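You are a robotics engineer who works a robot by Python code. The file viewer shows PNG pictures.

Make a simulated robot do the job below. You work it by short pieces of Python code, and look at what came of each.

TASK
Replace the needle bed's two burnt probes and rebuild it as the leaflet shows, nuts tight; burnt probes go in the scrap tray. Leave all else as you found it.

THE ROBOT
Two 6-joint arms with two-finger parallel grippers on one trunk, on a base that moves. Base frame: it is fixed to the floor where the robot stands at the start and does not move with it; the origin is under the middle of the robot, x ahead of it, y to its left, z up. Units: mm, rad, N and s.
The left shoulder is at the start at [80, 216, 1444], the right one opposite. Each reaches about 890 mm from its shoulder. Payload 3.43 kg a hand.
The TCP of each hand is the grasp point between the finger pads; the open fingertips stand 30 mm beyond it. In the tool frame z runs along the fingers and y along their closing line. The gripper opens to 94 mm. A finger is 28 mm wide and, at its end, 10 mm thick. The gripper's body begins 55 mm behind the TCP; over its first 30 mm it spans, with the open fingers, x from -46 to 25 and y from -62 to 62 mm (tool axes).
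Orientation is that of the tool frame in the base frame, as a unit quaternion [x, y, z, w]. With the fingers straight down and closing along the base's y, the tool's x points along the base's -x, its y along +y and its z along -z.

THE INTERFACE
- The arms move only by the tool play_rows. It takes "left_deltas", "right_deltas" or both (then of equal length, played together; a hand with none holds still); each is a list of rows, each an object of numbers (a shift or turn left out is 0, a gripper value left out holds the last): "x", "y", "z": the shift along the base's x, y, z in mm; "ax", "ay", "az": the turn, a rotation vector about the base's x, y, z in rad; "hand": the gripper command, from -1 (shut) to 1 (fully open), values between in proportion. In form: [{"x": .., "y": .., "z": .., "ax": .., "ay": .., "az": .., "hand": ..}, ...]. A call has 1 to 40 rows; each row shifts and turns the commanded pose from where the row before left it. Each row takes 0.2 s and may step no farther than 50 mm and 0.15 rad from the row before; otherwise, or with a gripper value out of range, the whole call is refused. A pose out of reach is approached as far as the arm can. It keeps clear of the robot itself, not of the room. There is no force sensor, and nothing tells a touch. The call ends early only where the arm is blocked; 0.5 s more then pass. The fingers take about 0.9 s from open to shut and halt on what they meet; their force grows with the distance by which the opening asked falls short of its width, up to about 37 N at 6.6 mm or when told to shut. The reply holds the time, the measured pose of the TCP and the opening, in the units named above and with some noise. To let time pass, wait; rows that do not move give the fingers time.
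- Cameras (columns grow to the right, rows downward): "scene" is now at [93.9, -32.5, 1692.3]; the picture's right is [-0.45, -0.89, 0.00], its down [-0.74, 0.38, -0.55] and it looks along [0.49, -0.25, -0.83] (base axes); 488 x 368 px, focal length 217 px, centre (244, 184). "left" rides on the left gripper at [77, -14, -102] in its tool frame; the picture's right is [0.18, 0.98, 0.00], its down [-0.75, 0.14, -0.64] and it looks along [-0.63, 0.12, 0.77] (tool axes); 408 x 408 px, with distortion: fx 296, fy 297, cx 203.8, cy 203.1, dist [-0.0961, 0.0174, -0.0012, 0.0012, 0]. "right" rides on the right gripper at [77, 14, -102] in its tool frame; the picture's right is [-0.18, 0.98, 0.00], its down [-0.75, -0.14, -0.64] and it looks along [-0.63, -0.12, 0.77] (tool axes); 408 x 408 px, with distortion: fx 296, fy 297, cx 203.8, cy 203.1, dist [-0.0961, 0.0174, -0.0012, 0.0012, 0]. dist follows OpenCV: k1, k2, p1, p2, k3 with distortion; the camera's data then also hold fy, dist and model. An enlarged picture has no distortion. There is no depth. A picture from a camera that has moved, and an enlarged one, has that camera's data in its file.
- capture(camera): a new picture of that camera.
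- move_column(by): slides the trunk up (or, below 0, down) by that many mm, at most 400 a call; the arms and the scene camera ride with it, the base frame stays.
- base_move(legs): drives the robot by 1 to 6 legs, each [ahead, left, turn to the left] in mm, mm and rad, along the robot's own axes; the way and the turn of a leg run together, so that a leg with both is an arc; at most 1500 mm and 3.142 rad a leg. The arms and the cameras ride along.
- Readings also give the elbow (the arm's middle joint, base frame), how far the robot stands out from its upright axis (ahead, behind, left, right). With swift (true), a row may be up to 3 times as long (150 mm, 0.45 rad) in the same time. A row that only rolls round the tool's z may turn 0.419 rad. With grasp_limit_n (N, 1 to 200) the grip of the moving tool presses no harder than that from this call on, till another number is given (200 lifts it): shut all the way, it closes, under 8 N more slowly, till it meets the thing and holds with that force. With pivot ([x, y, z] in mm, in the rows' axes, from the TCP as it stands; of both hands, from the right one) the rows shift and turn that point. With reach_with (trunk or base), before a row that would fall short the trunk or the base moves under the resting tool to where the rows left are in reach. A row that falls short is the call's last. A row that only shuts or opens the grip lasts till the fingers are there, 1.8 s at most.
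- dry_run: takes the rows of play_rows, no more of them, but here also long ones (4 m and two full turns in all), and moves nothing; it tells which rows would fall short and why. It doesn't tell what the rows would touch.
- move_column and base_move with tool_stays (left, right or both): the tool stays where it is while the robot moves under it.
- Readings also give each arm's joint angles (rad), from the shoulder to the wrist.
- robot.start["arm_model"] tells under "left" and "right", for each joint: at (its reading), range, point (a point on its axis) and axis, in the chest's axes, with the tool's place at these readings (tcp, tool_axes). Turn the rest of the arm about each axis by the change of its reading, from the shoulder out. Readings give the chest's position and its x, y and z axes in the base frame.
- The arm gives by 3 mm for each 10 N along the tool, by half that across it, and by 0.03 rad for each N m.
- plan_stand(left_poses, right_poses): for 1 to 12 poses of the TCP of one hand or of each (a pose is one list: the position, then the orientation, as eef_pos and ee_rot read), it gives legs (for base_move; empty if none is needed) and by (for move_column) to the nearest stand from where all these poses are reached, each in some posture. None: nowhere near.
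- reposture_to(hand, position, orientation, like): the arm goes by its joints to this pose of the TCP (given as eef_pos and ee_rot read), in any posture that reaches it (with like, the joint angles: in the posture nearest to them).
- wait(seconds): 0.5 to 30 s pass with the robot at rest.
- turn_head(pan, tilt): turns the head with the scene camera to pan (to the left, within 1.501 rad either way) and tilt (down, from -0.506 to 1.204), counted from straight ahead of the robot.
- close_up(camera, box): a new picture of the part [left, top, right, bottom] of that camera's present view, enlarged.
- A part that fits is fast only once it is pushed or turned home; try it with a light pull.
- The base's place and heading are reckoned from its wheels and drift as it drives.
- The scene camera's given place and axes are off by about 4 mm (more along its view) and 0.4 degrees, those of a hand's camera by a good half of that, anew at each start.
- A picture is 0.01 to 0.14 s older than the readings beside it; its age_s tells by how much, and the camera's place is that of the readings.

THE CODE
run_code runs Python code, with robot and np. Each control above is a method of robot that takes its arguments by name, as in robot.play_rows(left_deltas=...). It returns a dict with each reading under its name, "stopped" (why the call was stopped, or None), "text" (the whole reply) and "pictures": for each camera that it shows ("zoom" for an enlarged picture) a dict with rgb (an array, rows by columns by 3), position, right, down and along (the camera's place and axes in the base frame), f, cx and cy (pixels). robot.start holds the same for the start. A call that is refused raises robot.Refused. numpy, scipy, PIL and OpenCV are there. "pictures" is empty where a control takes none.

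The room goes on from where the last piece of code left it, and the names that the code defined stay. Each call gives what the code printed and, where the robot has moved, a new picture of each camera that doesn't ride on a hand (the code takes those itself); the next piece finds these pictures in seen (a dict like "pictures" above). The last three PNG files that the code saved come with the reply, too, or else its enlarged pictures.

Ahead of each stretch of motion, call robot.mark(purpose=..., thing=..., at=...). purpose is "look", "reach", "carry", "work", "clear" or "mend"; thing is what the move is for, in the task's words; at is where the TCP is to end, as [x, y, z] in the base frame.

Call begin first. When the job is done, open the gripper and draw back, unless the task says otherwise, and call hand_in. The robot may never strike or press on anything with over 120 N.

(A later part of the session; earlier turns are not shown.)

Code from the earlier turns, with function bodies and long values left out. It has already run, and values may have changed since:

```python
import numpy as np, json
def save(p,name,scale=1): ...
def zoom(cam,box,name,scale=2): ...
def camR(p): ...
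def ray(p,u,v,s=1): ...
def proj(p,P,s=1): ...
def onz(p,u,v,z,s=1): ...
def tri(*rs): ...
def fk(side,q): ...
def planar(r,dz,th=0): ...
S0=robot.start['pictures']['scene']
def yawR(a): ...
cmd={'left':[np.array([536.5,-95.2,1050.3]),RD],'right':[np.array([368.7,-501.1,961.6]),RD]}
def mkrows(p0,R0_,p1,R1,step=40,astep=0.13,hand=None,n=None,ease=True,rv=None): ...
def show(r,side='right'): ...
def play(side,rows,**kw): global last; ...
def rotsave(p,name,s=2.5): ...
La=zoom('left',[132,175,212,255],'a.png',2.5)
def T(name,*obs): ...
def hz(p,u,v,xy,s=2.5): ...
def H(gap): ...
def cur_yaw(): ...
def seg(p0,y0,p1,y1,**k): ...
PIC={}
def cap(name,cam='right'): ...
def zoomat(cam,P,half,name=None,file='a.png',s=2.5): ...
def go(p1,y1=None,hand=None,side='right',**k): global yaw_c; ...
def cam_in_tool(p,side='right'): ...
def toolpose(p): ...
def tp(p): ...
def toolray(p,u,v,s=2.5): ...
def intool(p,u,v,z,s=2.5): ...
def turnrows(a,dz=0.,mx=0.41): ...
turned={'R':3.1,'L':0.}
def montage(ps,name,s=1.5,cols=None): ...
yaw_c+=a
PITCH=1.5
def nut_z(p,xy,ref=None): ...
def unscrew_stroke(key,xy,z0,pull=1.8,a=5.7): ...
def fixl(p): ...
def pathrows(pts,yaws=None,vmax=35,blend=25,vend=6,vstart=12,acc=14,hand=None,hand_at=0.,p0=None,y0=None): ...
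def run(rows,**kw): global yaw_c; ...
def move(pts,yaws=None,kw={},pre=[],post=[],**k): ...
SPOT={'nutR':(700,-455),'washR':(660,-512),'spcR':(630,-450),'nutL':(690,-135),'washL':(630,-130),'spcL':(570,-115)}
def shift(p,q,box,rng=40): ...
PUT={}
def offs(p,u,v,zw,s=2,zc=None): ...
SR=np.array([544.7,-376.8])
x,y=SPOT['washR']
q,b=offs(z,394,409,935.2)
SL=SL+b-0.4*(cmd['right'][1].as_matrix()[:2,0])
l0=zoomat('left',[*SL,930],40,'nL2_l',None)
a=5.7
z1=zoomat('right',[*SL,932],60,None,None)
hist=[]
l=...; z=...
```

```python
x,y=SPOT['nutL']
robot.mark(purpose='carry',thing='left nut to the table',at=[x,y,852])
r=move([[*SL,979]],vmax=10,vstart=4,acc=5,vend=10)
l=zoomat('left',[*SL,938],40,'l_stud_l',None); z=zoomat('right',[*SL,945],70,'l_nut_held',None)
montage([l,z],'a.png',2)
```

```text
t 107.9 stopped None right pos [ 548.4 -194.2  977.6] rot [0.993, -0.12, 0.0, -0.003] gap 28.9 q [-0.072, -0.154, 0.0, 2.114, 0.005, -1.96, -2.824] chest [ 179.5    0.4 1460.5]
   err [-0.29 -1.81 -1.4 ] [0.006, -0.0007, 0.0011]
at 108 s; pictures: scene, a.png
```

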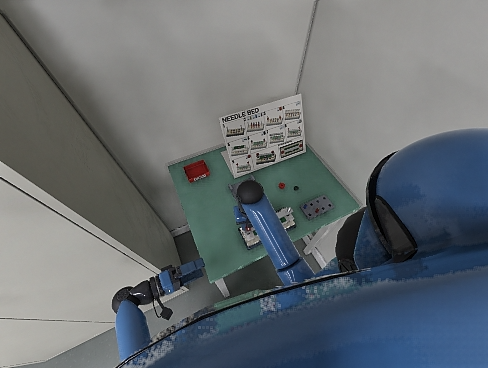

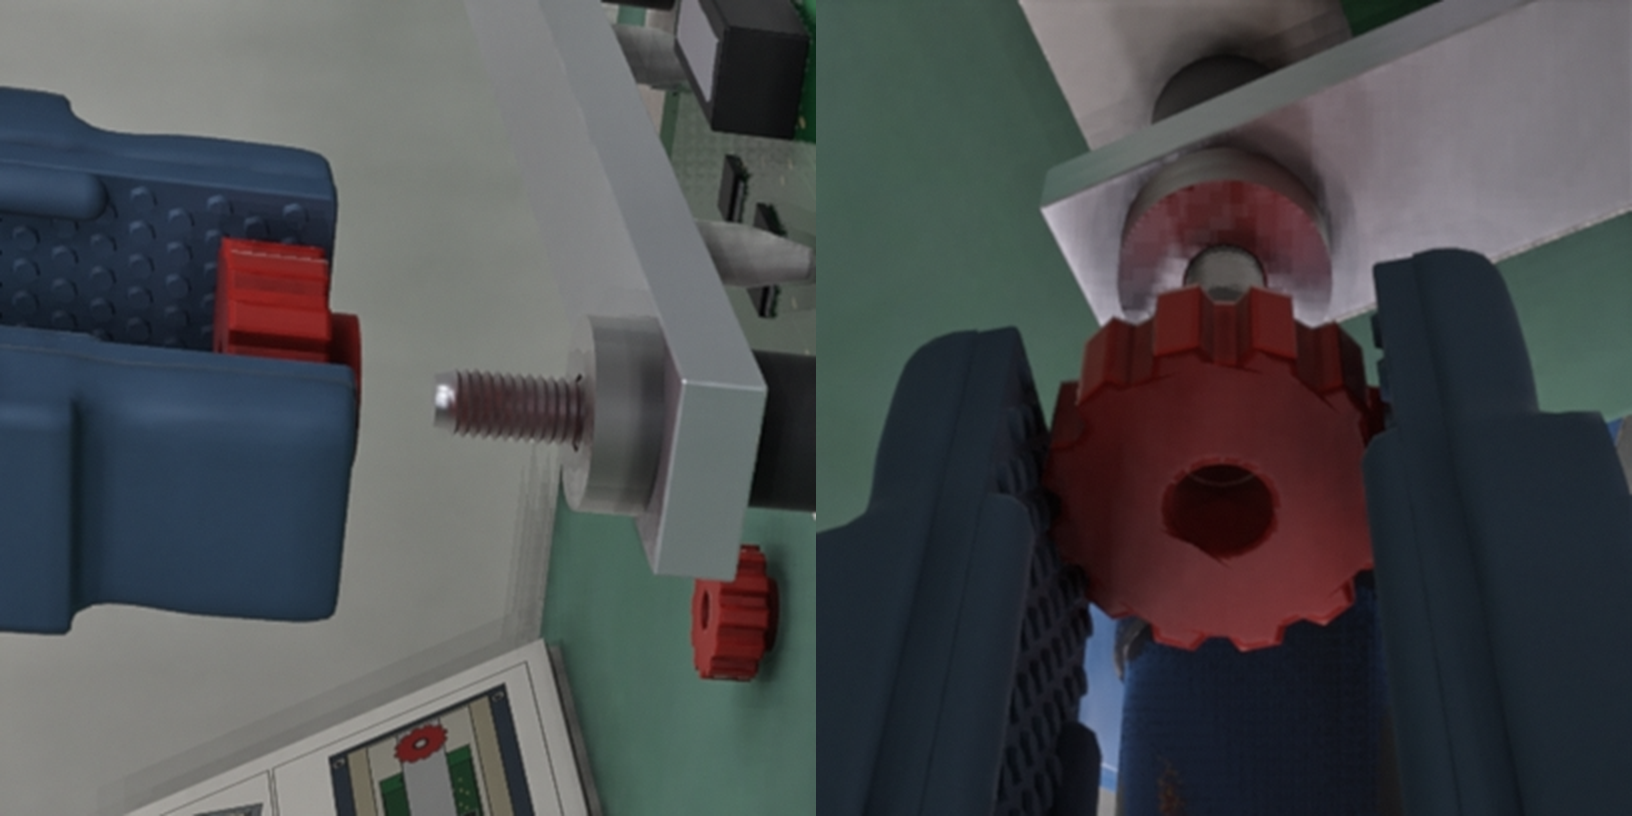

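```python
r=move([[630,-155,979],[x,y,900],[x,y,852.3]],[2.6,2.3,2.3],blend=35,vend=3,post=[dict(),dict(hand=H(42))])
PUT['nutL']=dict(cmd=cmd['right'][0].copy(),yaw=yaw_c,pic=zoomat('right',[x,y,830],70,None,None))
robot.mark(purpose='reach',thing='left washer',at=[*SL,944])
r=move([[x,y,895],[630,-160,979],[*SL,979],[*SL,947]],[2.25,1.9,1.55,1.55],blend=[25,30,10])
l=zoomat('left',[*SL,925],40,'wL_l',None); z=zoomat('right',[*SL,922],60,'wL',None)
montage([l,z],'a.png',2); save(PUT['nutL']['pic'],'b.png',1.5)
```

```text
t 110.8 stopped None right pos [ 691.3 -136.7  852.2] rot [0.912, -0.41, 0.003, 0.0] gap 41.4 q [-0.18, 0.241, 0.0, 1.255, -0.002, -1.494, -2.112] chest [ 179.9    0.4 1460.5]
   err [ 1.3 -1.7 -0.1] [-0.0025, -0.0055, -0.0034]
t 113.2 stopped None right pos [ 548.7 -192.5  944.8] rot [-0.701, 0.713, 0.004, 0.001] gap 41.4 q [-0.072, -0.173, 0.0, 2.026, 0.005, -1.855, -1.477] chest [ 179.5    0.4 1460.5]
   err [ 0.01 -0.11 -2.2 ] [0.0071, 0.0042, 0.0038]
at 113 s; pictures: scene, a.png, b.png
```

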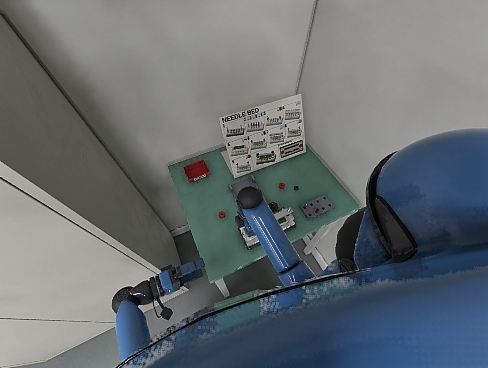

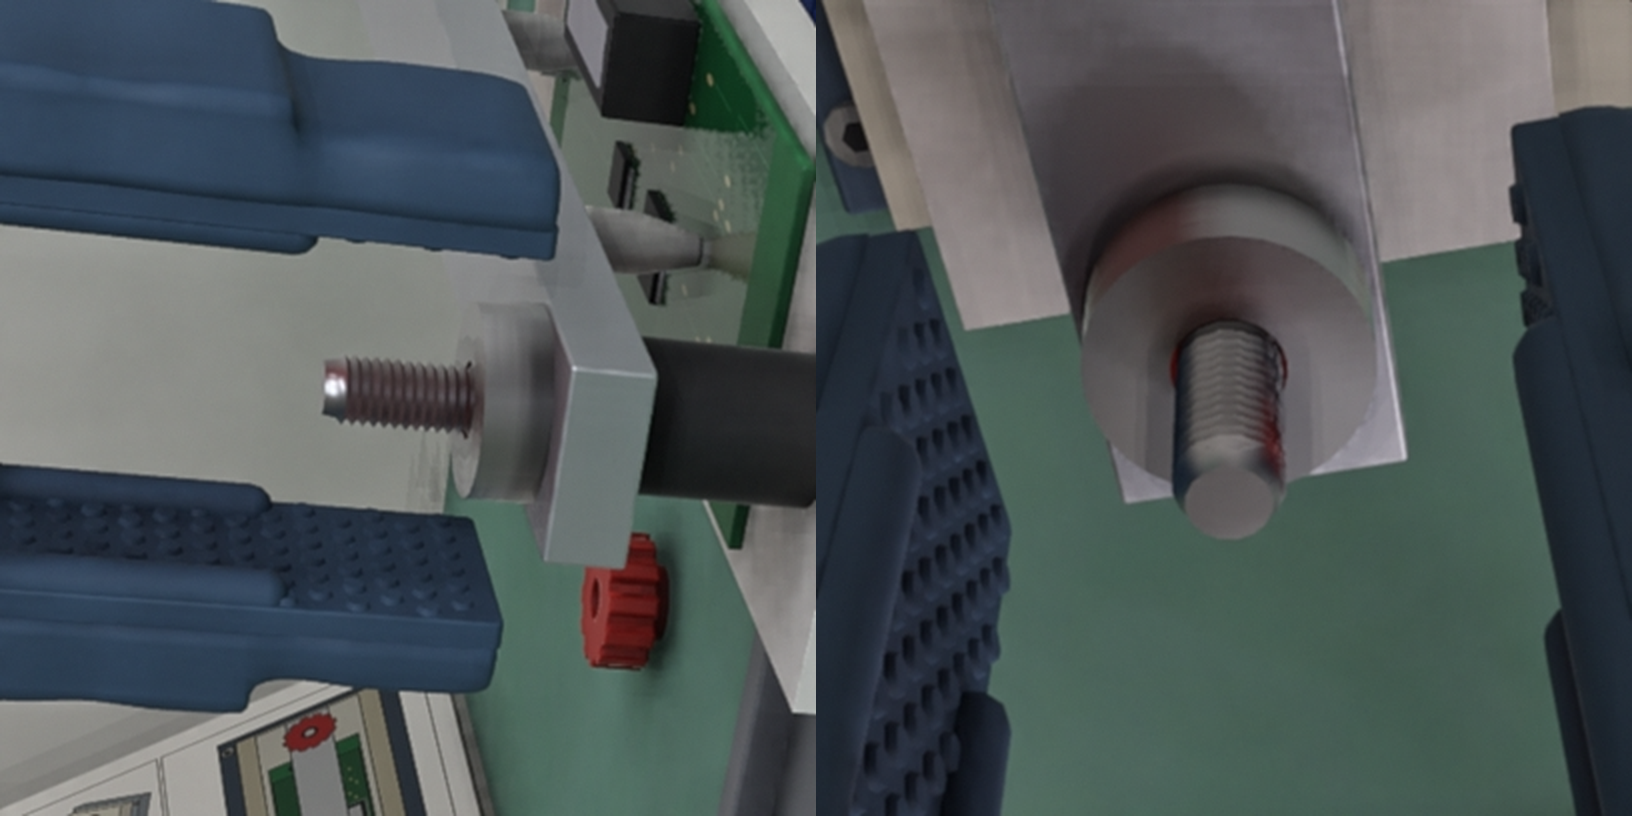

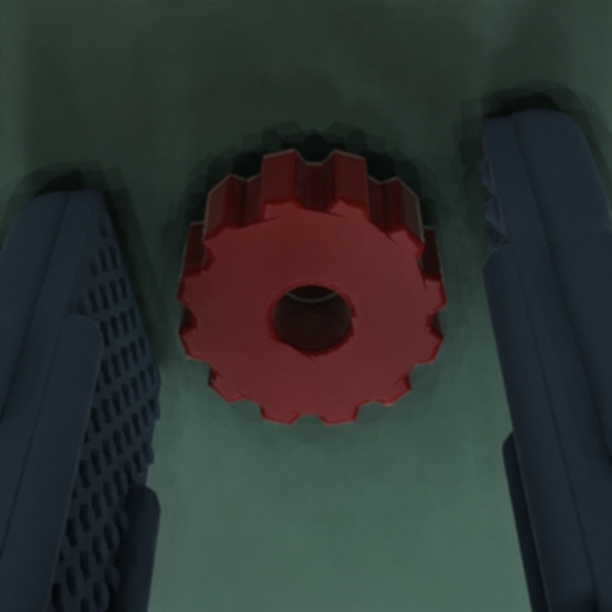

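```python
a1=hz(l,556,255,[528.3,-178.4],2)[2]; a2=hz(l,497,592,[569.1,-178.4],2)[2]
print('tips',a1,a2,'stud top',hz(l,323,388,SL,2)[2],'bar corner',hz(l,574,368,[537,-177],2)[2])
print('stud',offs(z,413,502,935.2),'washer',offs(z,413,366,918))
```

```text
tips 914.1092136522307 915.3003619702532 stud top 936.2722705105864 bar corner 910.7695118859723
stud (array([-0.24, -0.91]), array([0.91, 0.22])) washer (array([ 0.18, -0.93]), array([ 0.93, -0.19]))
at 113 s; pictures: none, as the robot has not moved
```

```python
r=run(seg(cmd['right'][0],0,[SL[0]+0.6,SL[1],944.6],0,n=1)+[dict(),dict(hand=-1)])
z1=zoomat('right',[*SL,922],60,'wL_g',None)
x,y=SPOT['washL']
robot.mark(purpose='carry',thing='left washer to the table',at=[x,y,851.3])
r=move([[SL[0]+0.6,SL[1],978]],vmax=14,vstart=5,acc=6,vend=10)
l=zoomat('left',[*SL,935],40,'wL_l2',None); z=zoomat('right',[*SL,940],60,'wL_up',None)
montage([z1,l,z],'a.png',1.5)
```

```text
t 114.5 stopped None right pos [ 550.8 -193.5  943.4] rot [-0.701, 0.713, -0.001, 0.003] gap 21.0 q [-0.072, -0.175, 0.0, 2.021, 0.002, -1.845, -1.478] chest [ 179.4    0.4 1460.5]
   err [ 1.51 -1.11 -1.2 ] [0.0028, -0.0057, 0.0038]
t 115.7 stopped None right pos [ 549.8 -193.2  978.3] rot [-0.701, 0.713, -0.001, 0.003] gap 21.0 q [-0.073, -0.154, 0.0, 2.114, 0.002, -1.957, -1.477] chest [ 179.6    0.4 1460.5]
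   err [ 0.51 -0.81  0.3 ] [0.0028, -0.0057, 0.0038]
at 116 s; pictures: scene, a.png
```

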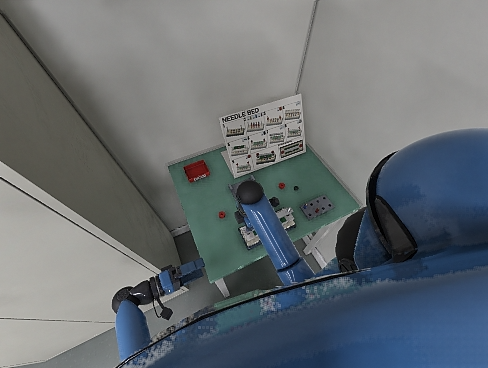

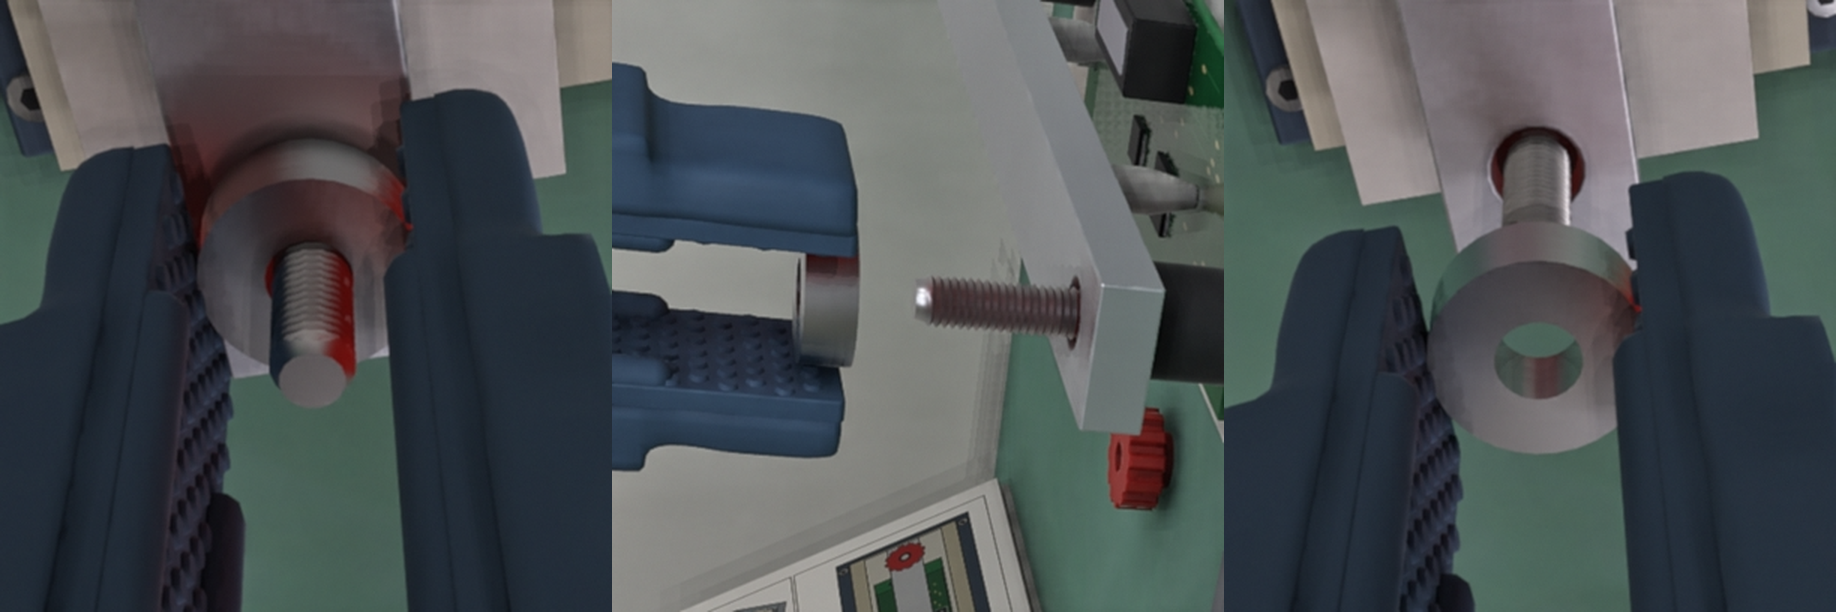

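```python
r=move([[595,-155,978],[x,y,915],[x,y,851.3]],blend=30,vend=3,post=[dict(),dict(hand=H(38))])
PUT['washL']=dict(cmd=cmd['right'][0].copy(),yaw=yaw_c,pic=zoomat('right',[x,y,824],60,None,None))
BC=np.array([546.8,-284.7]); BYAW=np.pi/2-0.023
robot.mark(purpose='reach',thing='bar',at=[*BC,932])
r=move([[x,y,900],[615,-190,975],[560,-275,975],[*BC,968]],[1.55,1.55,BYAW,BYAW],blend=[25,30,15],vend=8)
save(cap('bar_above'),'a.png',2.5); PIC['bar_above']['cmd']=(cmd['right'][0].copy(),cmd['right'][1])
z=zoomat('right',[*BC,910],110,'bar_above_z','b.png')
save(PUT['washL']['pic'],'c.png',1.5)
```

```text
t 118.4 stopped None right pos [ 630.5 -132.   849.6] rot [-0.701, 0.713, -0.001, 0.002] gap 37.9 q [-0.216, 0.068, 0.0, 1.475, 0.002, -1.541, -1.333] chest [ 179.9    0.4 1460.5]
   err [ 0.5 -2.  -1.7] [0.0014, -0.0043, 0.0038]
t 120.8 stopped None right pos [ 546.9 -285.8  966.6] rot [-0.698, 0.716, 0.0, 0.0] gap 37.9 q [0.246, -0.147, 0.0, 2.072, 0.0, -1.925, -1.787] chest [ 179.1    0.3 1460.5]
   err [ 0.1 -1.1 -1.4] [0.0, 0.0, -0.0025]
at 121 s; pictures: scene, a.png, b.png, c.png
```

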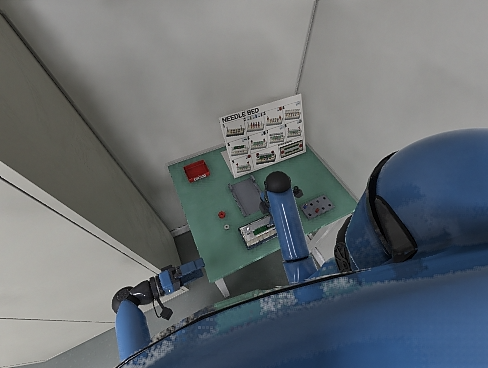

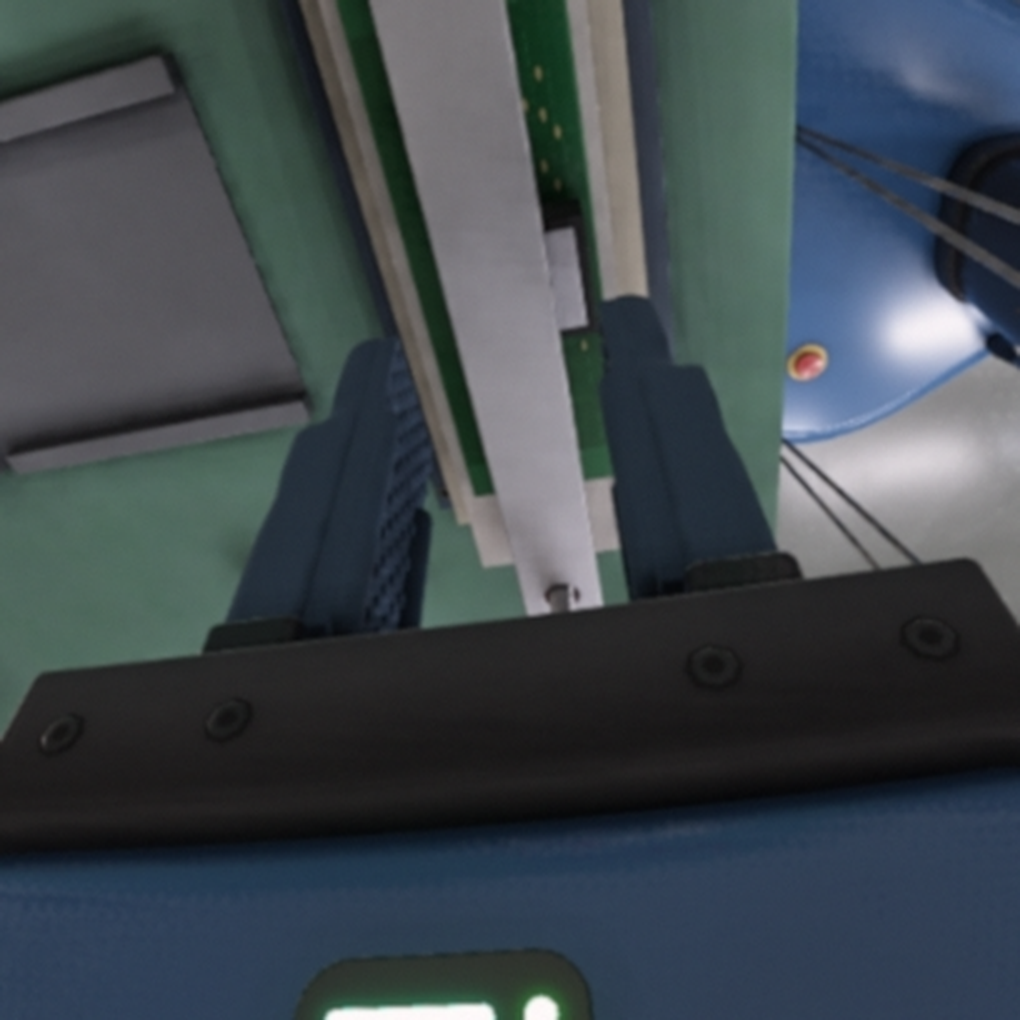

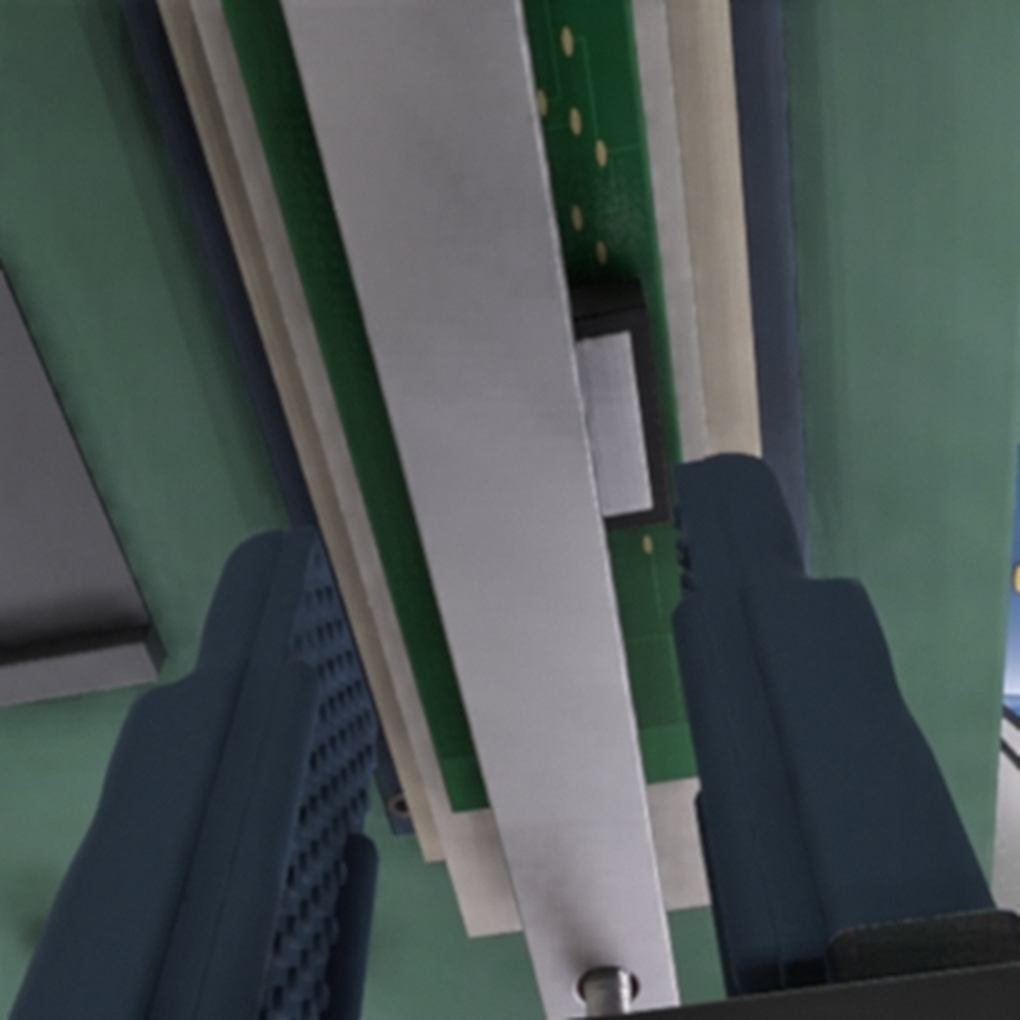

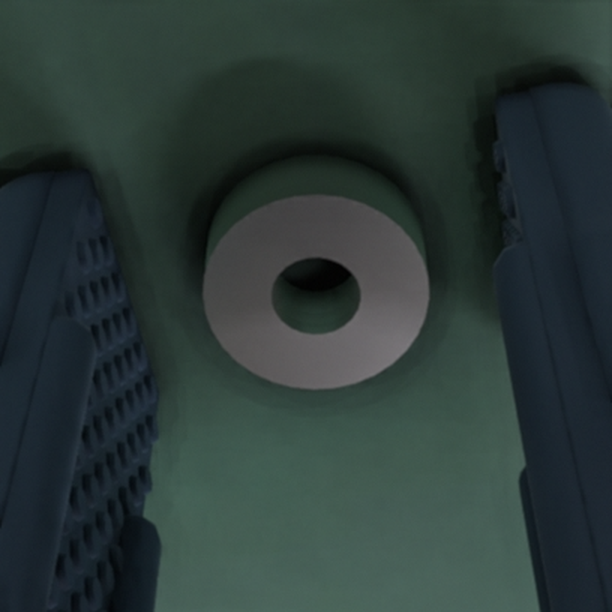

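```python
E=[offs(z,*q,910.3,2.5)[0] for q in [(282,0),(541,1018),(522,0),(679,1003),(608,986)]]
print(np.array(E))
for a,b in ((0,1),(2,3)):
    d=E[a]-E[b]; print('angle',np.arctan2(d[1],d[0]),'y at 0',E[a][1]-E[a][0]*d[1]/d[0])
p=PIC['bar_above']
print('rest',[np.round(BC+offs(p,*q,827.2,2.5)[1],1).tolist() for q in [(160,56),(174,91),(303,402),(310,419),(8,457),(20,473)]])
print('plate corners',[np.round(BC+offs(z,*q,875.8,2.5)[1],1).tolist() for q in [(469,937),(188,0),(662,0),(708,450)]])
print('pcb corners',[np.round(BC+offs(z,*q,877.6,2.5)[1],1).tolist() for q in [(453,811),(220,0),(631,0),(676,440)]])
Sd=zoomat('scene',[700,-285,830],45,'rest_s','a.png')
print([onz(Sd,*proj(Sd,[x_,y_,827],2.5),827,2.5) for x_,y_ in [(639,-224)]])
```

```text
[[ 59.27 -13.08]
 [-97.21 -13.35]
 [ 54.77  11.06]
 [-97.82  11.16]
 [-91.26  -0.51]]
angle 0.0017355361047331594 y at 0 -13.185465797229377
angle -0.0006612275841188288 y at 0 11.091232506965623
rest [[637.1, -351.3], [637.3, -341.5], [638.8, -230.7], [639.0, -222.9], [772.5, -233.3], [772.4, -224.7]]
plate corners [[579.0, -177.3], [576.0, -343.4], [518.2, -331.2], [519.2, -271.4]]
pcb corners [[573.9, -211.6], [571.7, -342.7], [522.0, -332.2], [523.9, -274.8]]
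[array([ 639., -224.,  827.])]
at 121 s; pictures: a.png
```

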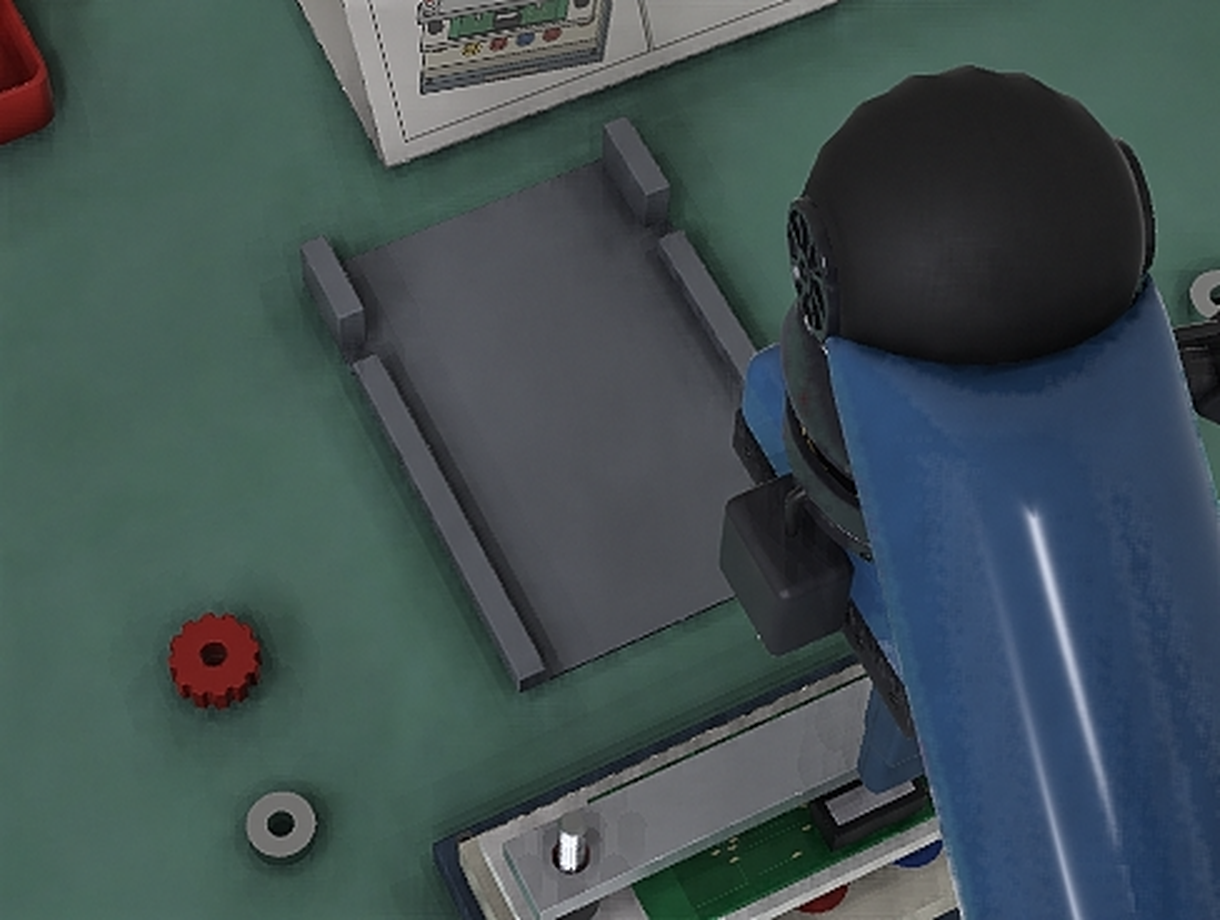

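```python
bias=np.array([639,-223,0])-onz(Sd,519,683,827.2,2.5)*[1,1,0]; print('scene bias',bias)
print('leaflet foot',onz(Sd,392,167,818,2.5)+bias,onz(Sd,835,3,818,2.5)+bias)
print('posts',[np.round(onz(Sd,*q,841.5,2.5)+bias,1).tolist() for q in [(302,244),(323,237),(341,317),(362,309),(604,125),(625,117),(647,193),(668,186)]])
o,d=ray(La,510,237,2.5); print('cone',o+d*(545-o[0])/d[0])
print('leaflet top',T('lt',(S0,204*2.5,92*2.5),(S0,204*2.5+1,92*2.5)) if False else '')
BC=np.array([547.6,-284.7])
r=move([[*BC,932]],vmax=15,vstart=8,vend=3,post=[dict(),dict(hand=-1)])
zb=zoomat('right',[*BC,905],110,'bar_g','a.png'); l=zoomat('left',[547,-240,915],60,'bar_g_l','b.png')
```

```text
scene bias [-2.41 -4.49  0.  ]
leaflet foot [ 850.46 -276.82  818.  ] [ 843.53 -462.24  818.  ]
posts [[819.4, -227.7, 841.5], [818.7, -235.6, 841.5], [785.4, -227.2, 841.5], [785.1, -235.2, 841.5], [817.4, -347.5, 841.5], [817.1, -356.0, 841.5], [783.8, -347.3, 841.5], [783.1, -355.5, 841.5]]
cone [ 545.   -247.63  878.17]
leaflet top 
t 122.6 stopped None right pos [ 547.9 -284.1  931. ] rot [-0.699, 0.715, 0.0, -0.001] gap 23.2 q [0.241, -0.161, 0.0, 1.972, -0.002, -1.81, -1.784] chest [ 179.2    0.4 1460.5]
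   err [ 0.3  0.6 -1. ] [-0.0014, 0.0014, 0.0004]
at 123 s; pictures: scene, a.png, b.png
```

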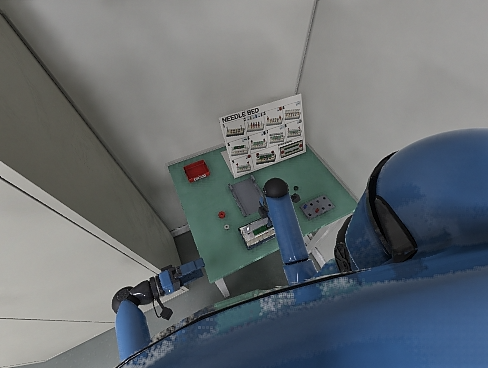

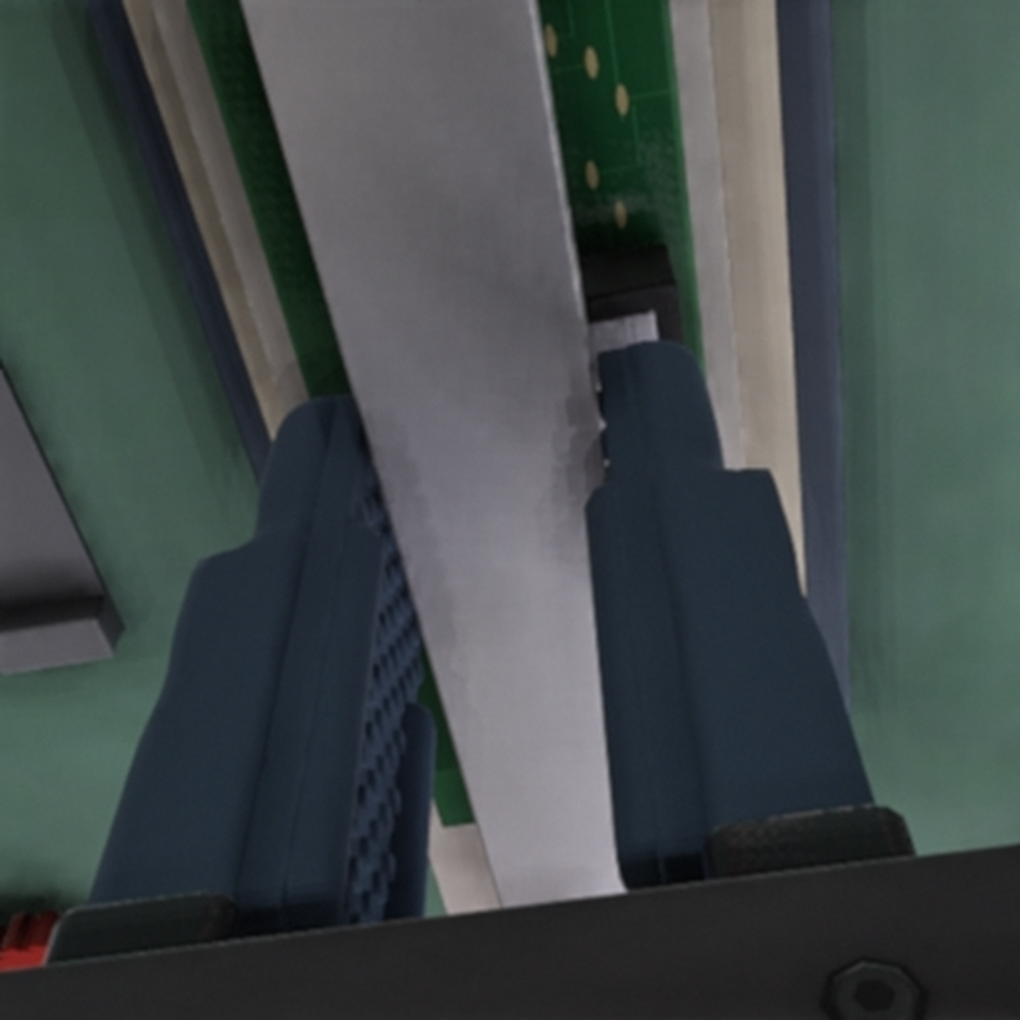

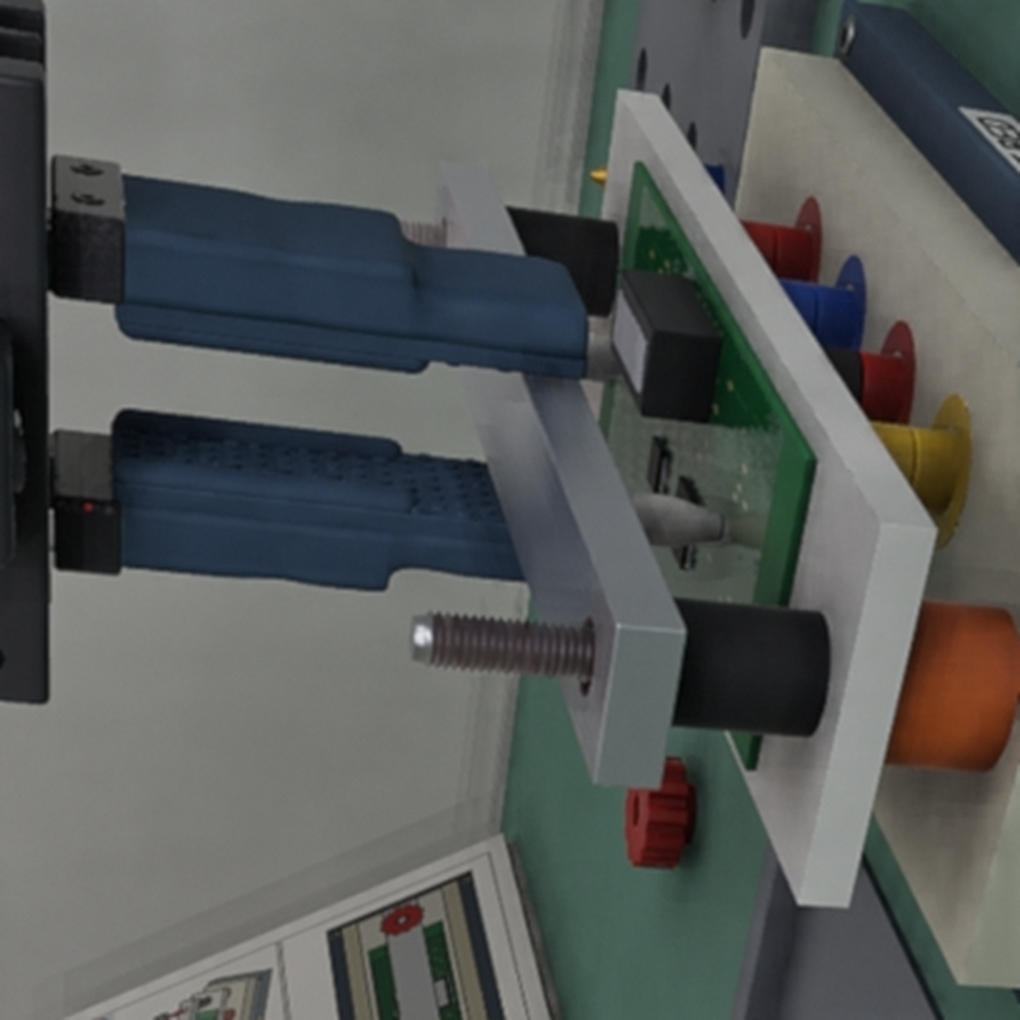

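```python
robot.mark(purpose='carry',thing='bar to the rest',at=[800,-291,873])
r=move([[*BC,972]],vmax=12,vstart=4,acc=5,vend=8)
zb=zoomat('right',[*BC,925],110,'bar_up',None); l=zoomat('left',[*SL,935],35,'bar_up_lL',None); l2=zoomat('left',[*SR,935],35,'bar_up_lR',None)
s=zoomat('scene',[547,-200,935],41,'bar_up_s','c.png')
montage([l,l2],'a.png',2); save(zb,'b.png',2)
```

```text
t 124.1 stopped None right pos [ 547.9 -285.2  971.3] rot [-0.698, 0.716, 0.0, -0.001] gap 23.1 q [0.241, -0.143, 0.0, 2.08, -0.002, -1.937, -1.784] chest [ 179.7    0.3 1460.5]
   err [ 0.3 -0.5 -0.7] [-0.0014, 0.0014, -0.0025]
at 124 s; pictures: scene, c.png, a.png, b.png
```

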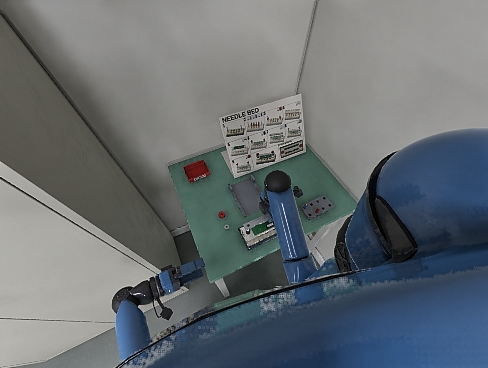

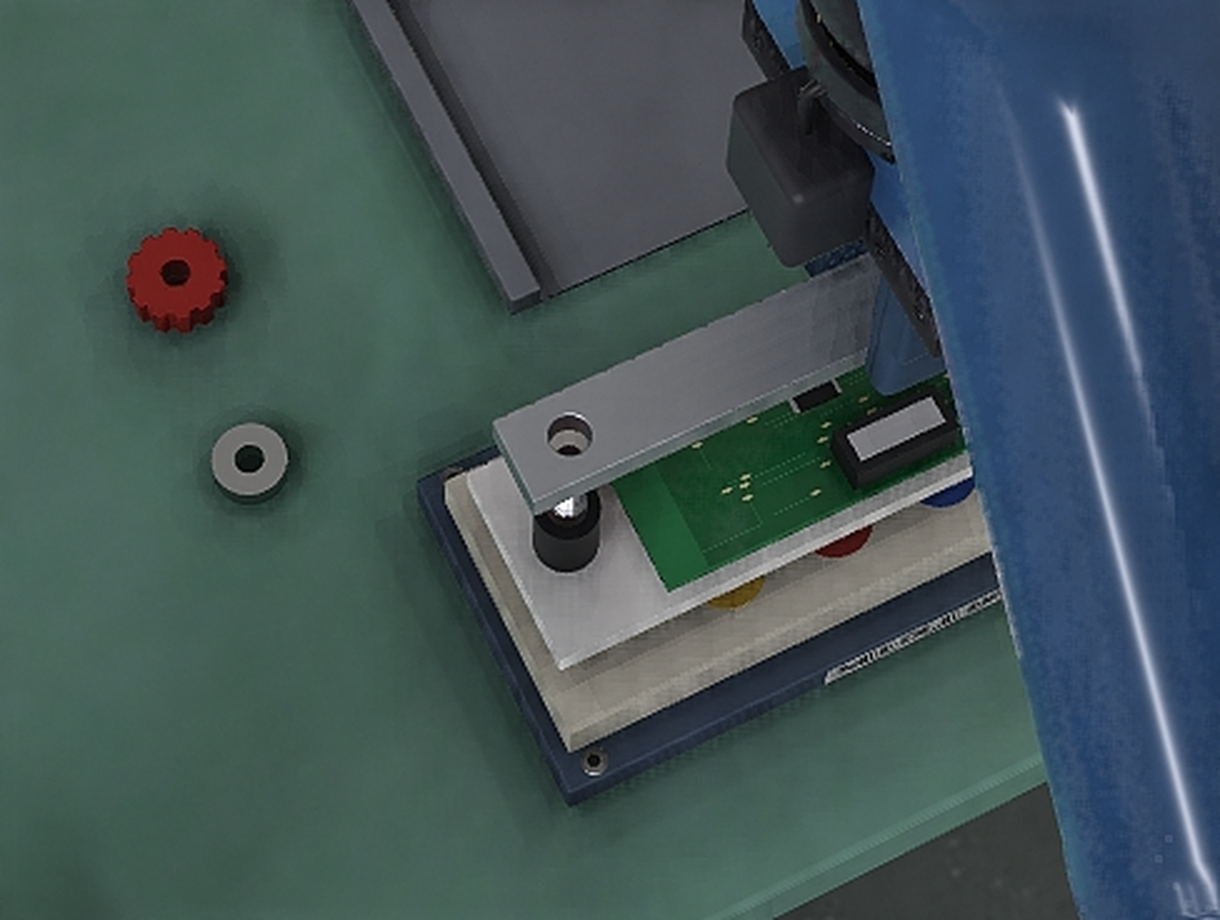

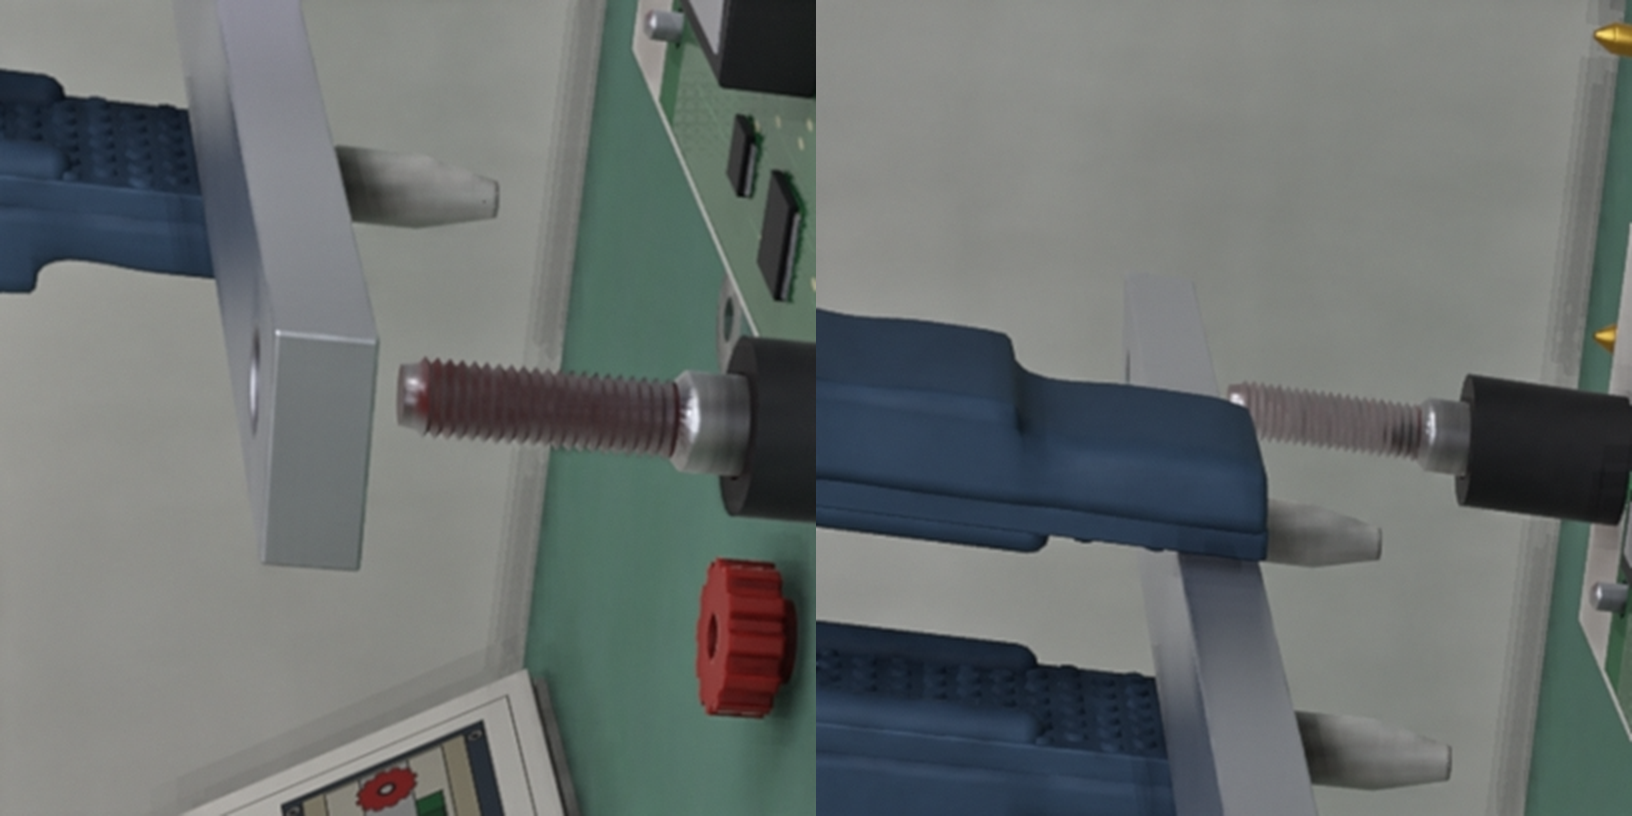

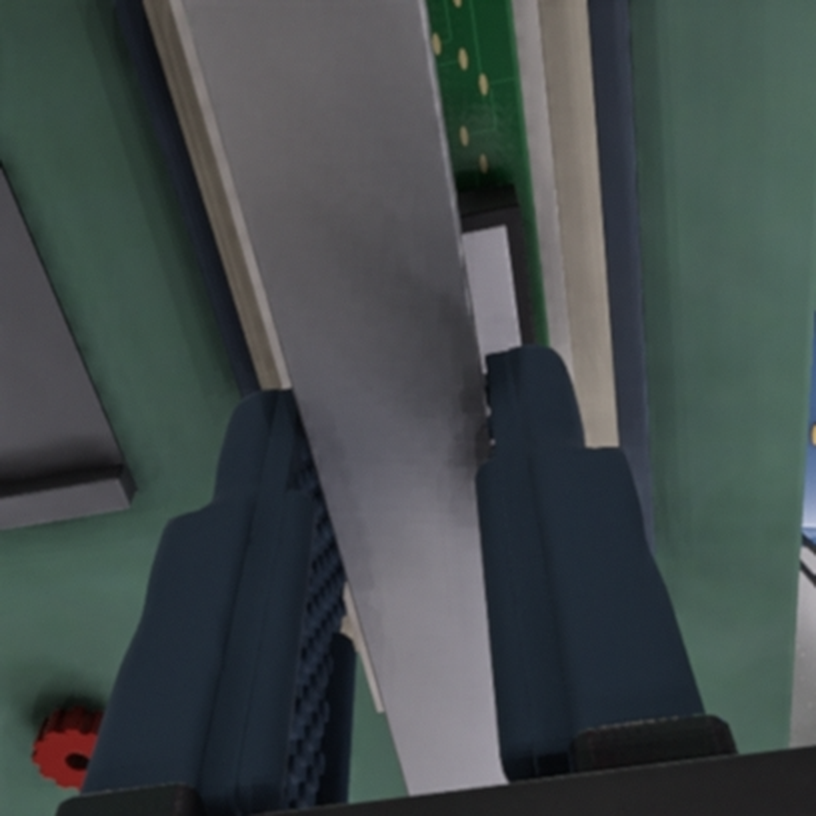

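```python
BR=np.array([799.5,-290.5])
rows=pathrows([[552,-284.7,977],[640,-287,977],[*BR,915],[*BR,879]],[BYAW,BYAW,BYAW+0.008,BYAW+0.008],blend=[3,40,25],vmax=32,vstart=6,acc=10,vend=5)
t=robot.dry_run(right_deltas=rows)['text']; print(t)
if 'every row' in t:
    r=run(rows)
    zb=zoomat('right',[*BR,850],130,'bar_rest0','b.png'); l=zoomat('left',[800,-280,845],45,'bar_rest0_l','a.png')
```

```text
every row is in reach
t 127.0 stopped None right pos [ 800.  -291.8  878.5] rot [-0.702, 0.713, -0.002, 0.0] gap 23.1 q [0.143, 0.621, 0.0, 0.737, -0.003, -1.356, -1.691] chest [ 179.9    0.2 1460.5]
   err [ 0.5 -1.3 -0.5] [-0.0028, -0.0028, -0.0005]
at 127 s; pictures: scene, b.png, a.png
```

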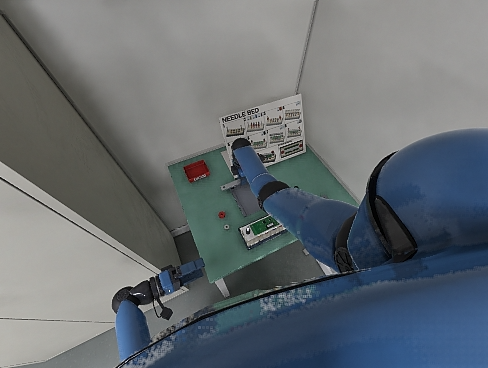

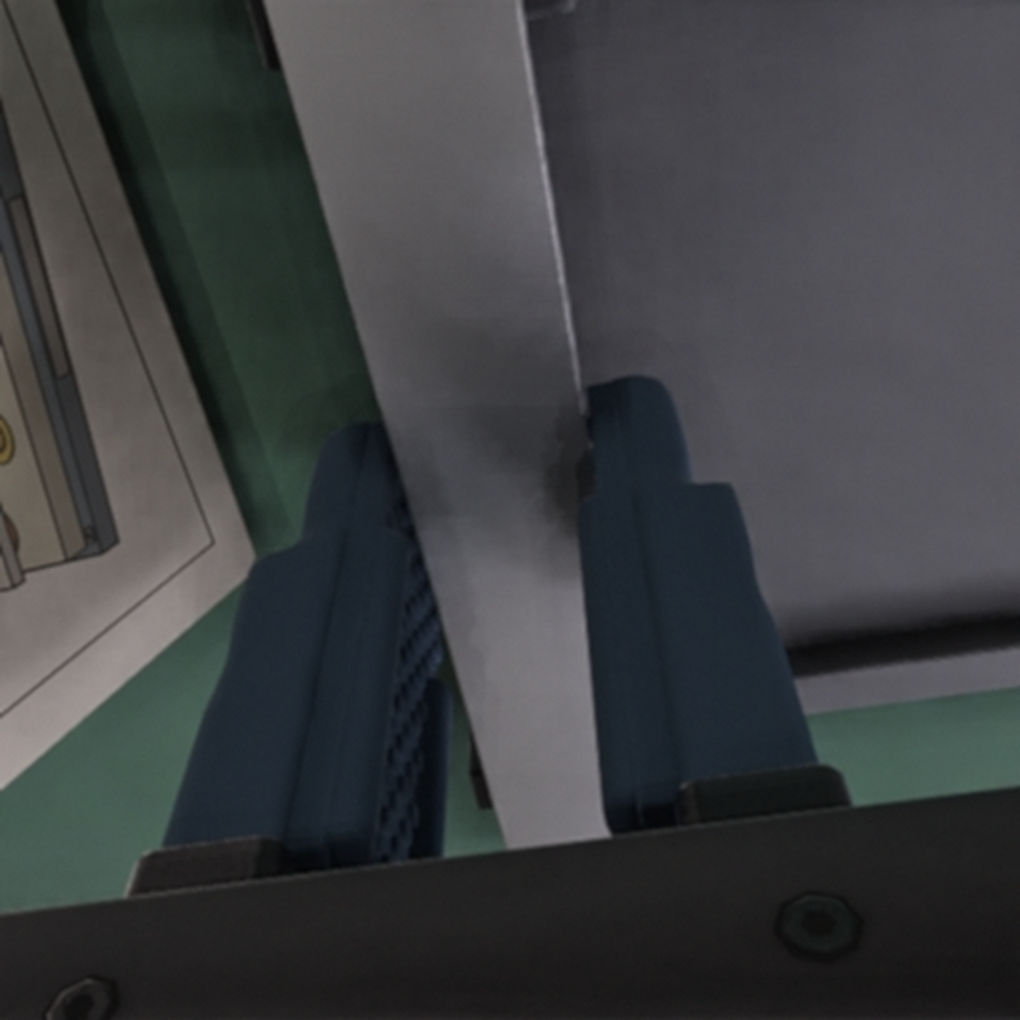

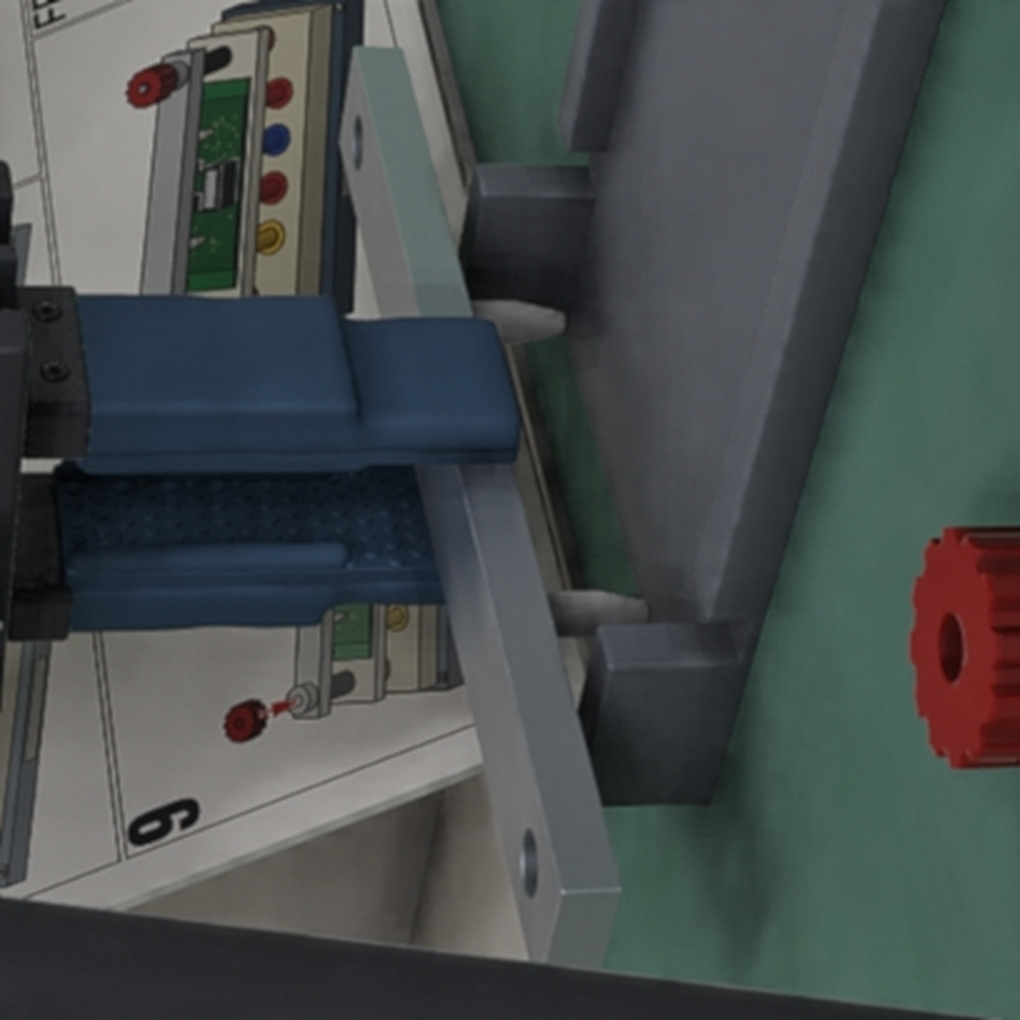

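```python
print(hz(l,609,667,[785.4,-227.2]),hz(l,619,889,[789,-182.5]),hz(l,649,610,[800,-252]))
l0=l
r=go([*BR,873.0],n=3)
l=zoomat('left',[800,-280,845],45,'bar_rest1_l','a.png')
ppm=l0['f']/np.linalg.norm(np.array([800,-280,850])-l0['position'])
print('finger',shift(l0,l,[120,115,212,190])/[ppm,ppm,1],'bar L',shift(l0,l,[195,325,250,372])/[ppm,ppm,1],'bar R',shift(l0,l,[132,14,165,70])/[ppm,ppm,1],'static',shift(l0,l,[245,240,310,325])/[ppm,ppm,1])
```

```text
[ 785.53 -227.06  840.99] [ 788.65 -182.91  848.04] [ 798.73 -253.26  826.03]
t 128.1 stopped None right pos [ 801.1 -292.3  874.5] rot [-0.702, 0.713, -0.002, 0.0] gap 23.1 q [0.143, 0.635, 0.0, 0.693, -0.002, -1.326, -1.695] chest [ 179.5    0.4 1460.5]
   err [ 1.6 -1.8  1.5] [-0.0028, -0.0028, -0.0005]
finger [3.05 0.33 0.81] bar L [ 5.78 -0.01  0.94] bar R [ 2.36 -1.38  0.7 ] static [ 1.99 -0.14  0.82]
at 128 s; pictures: scene, a.png
```

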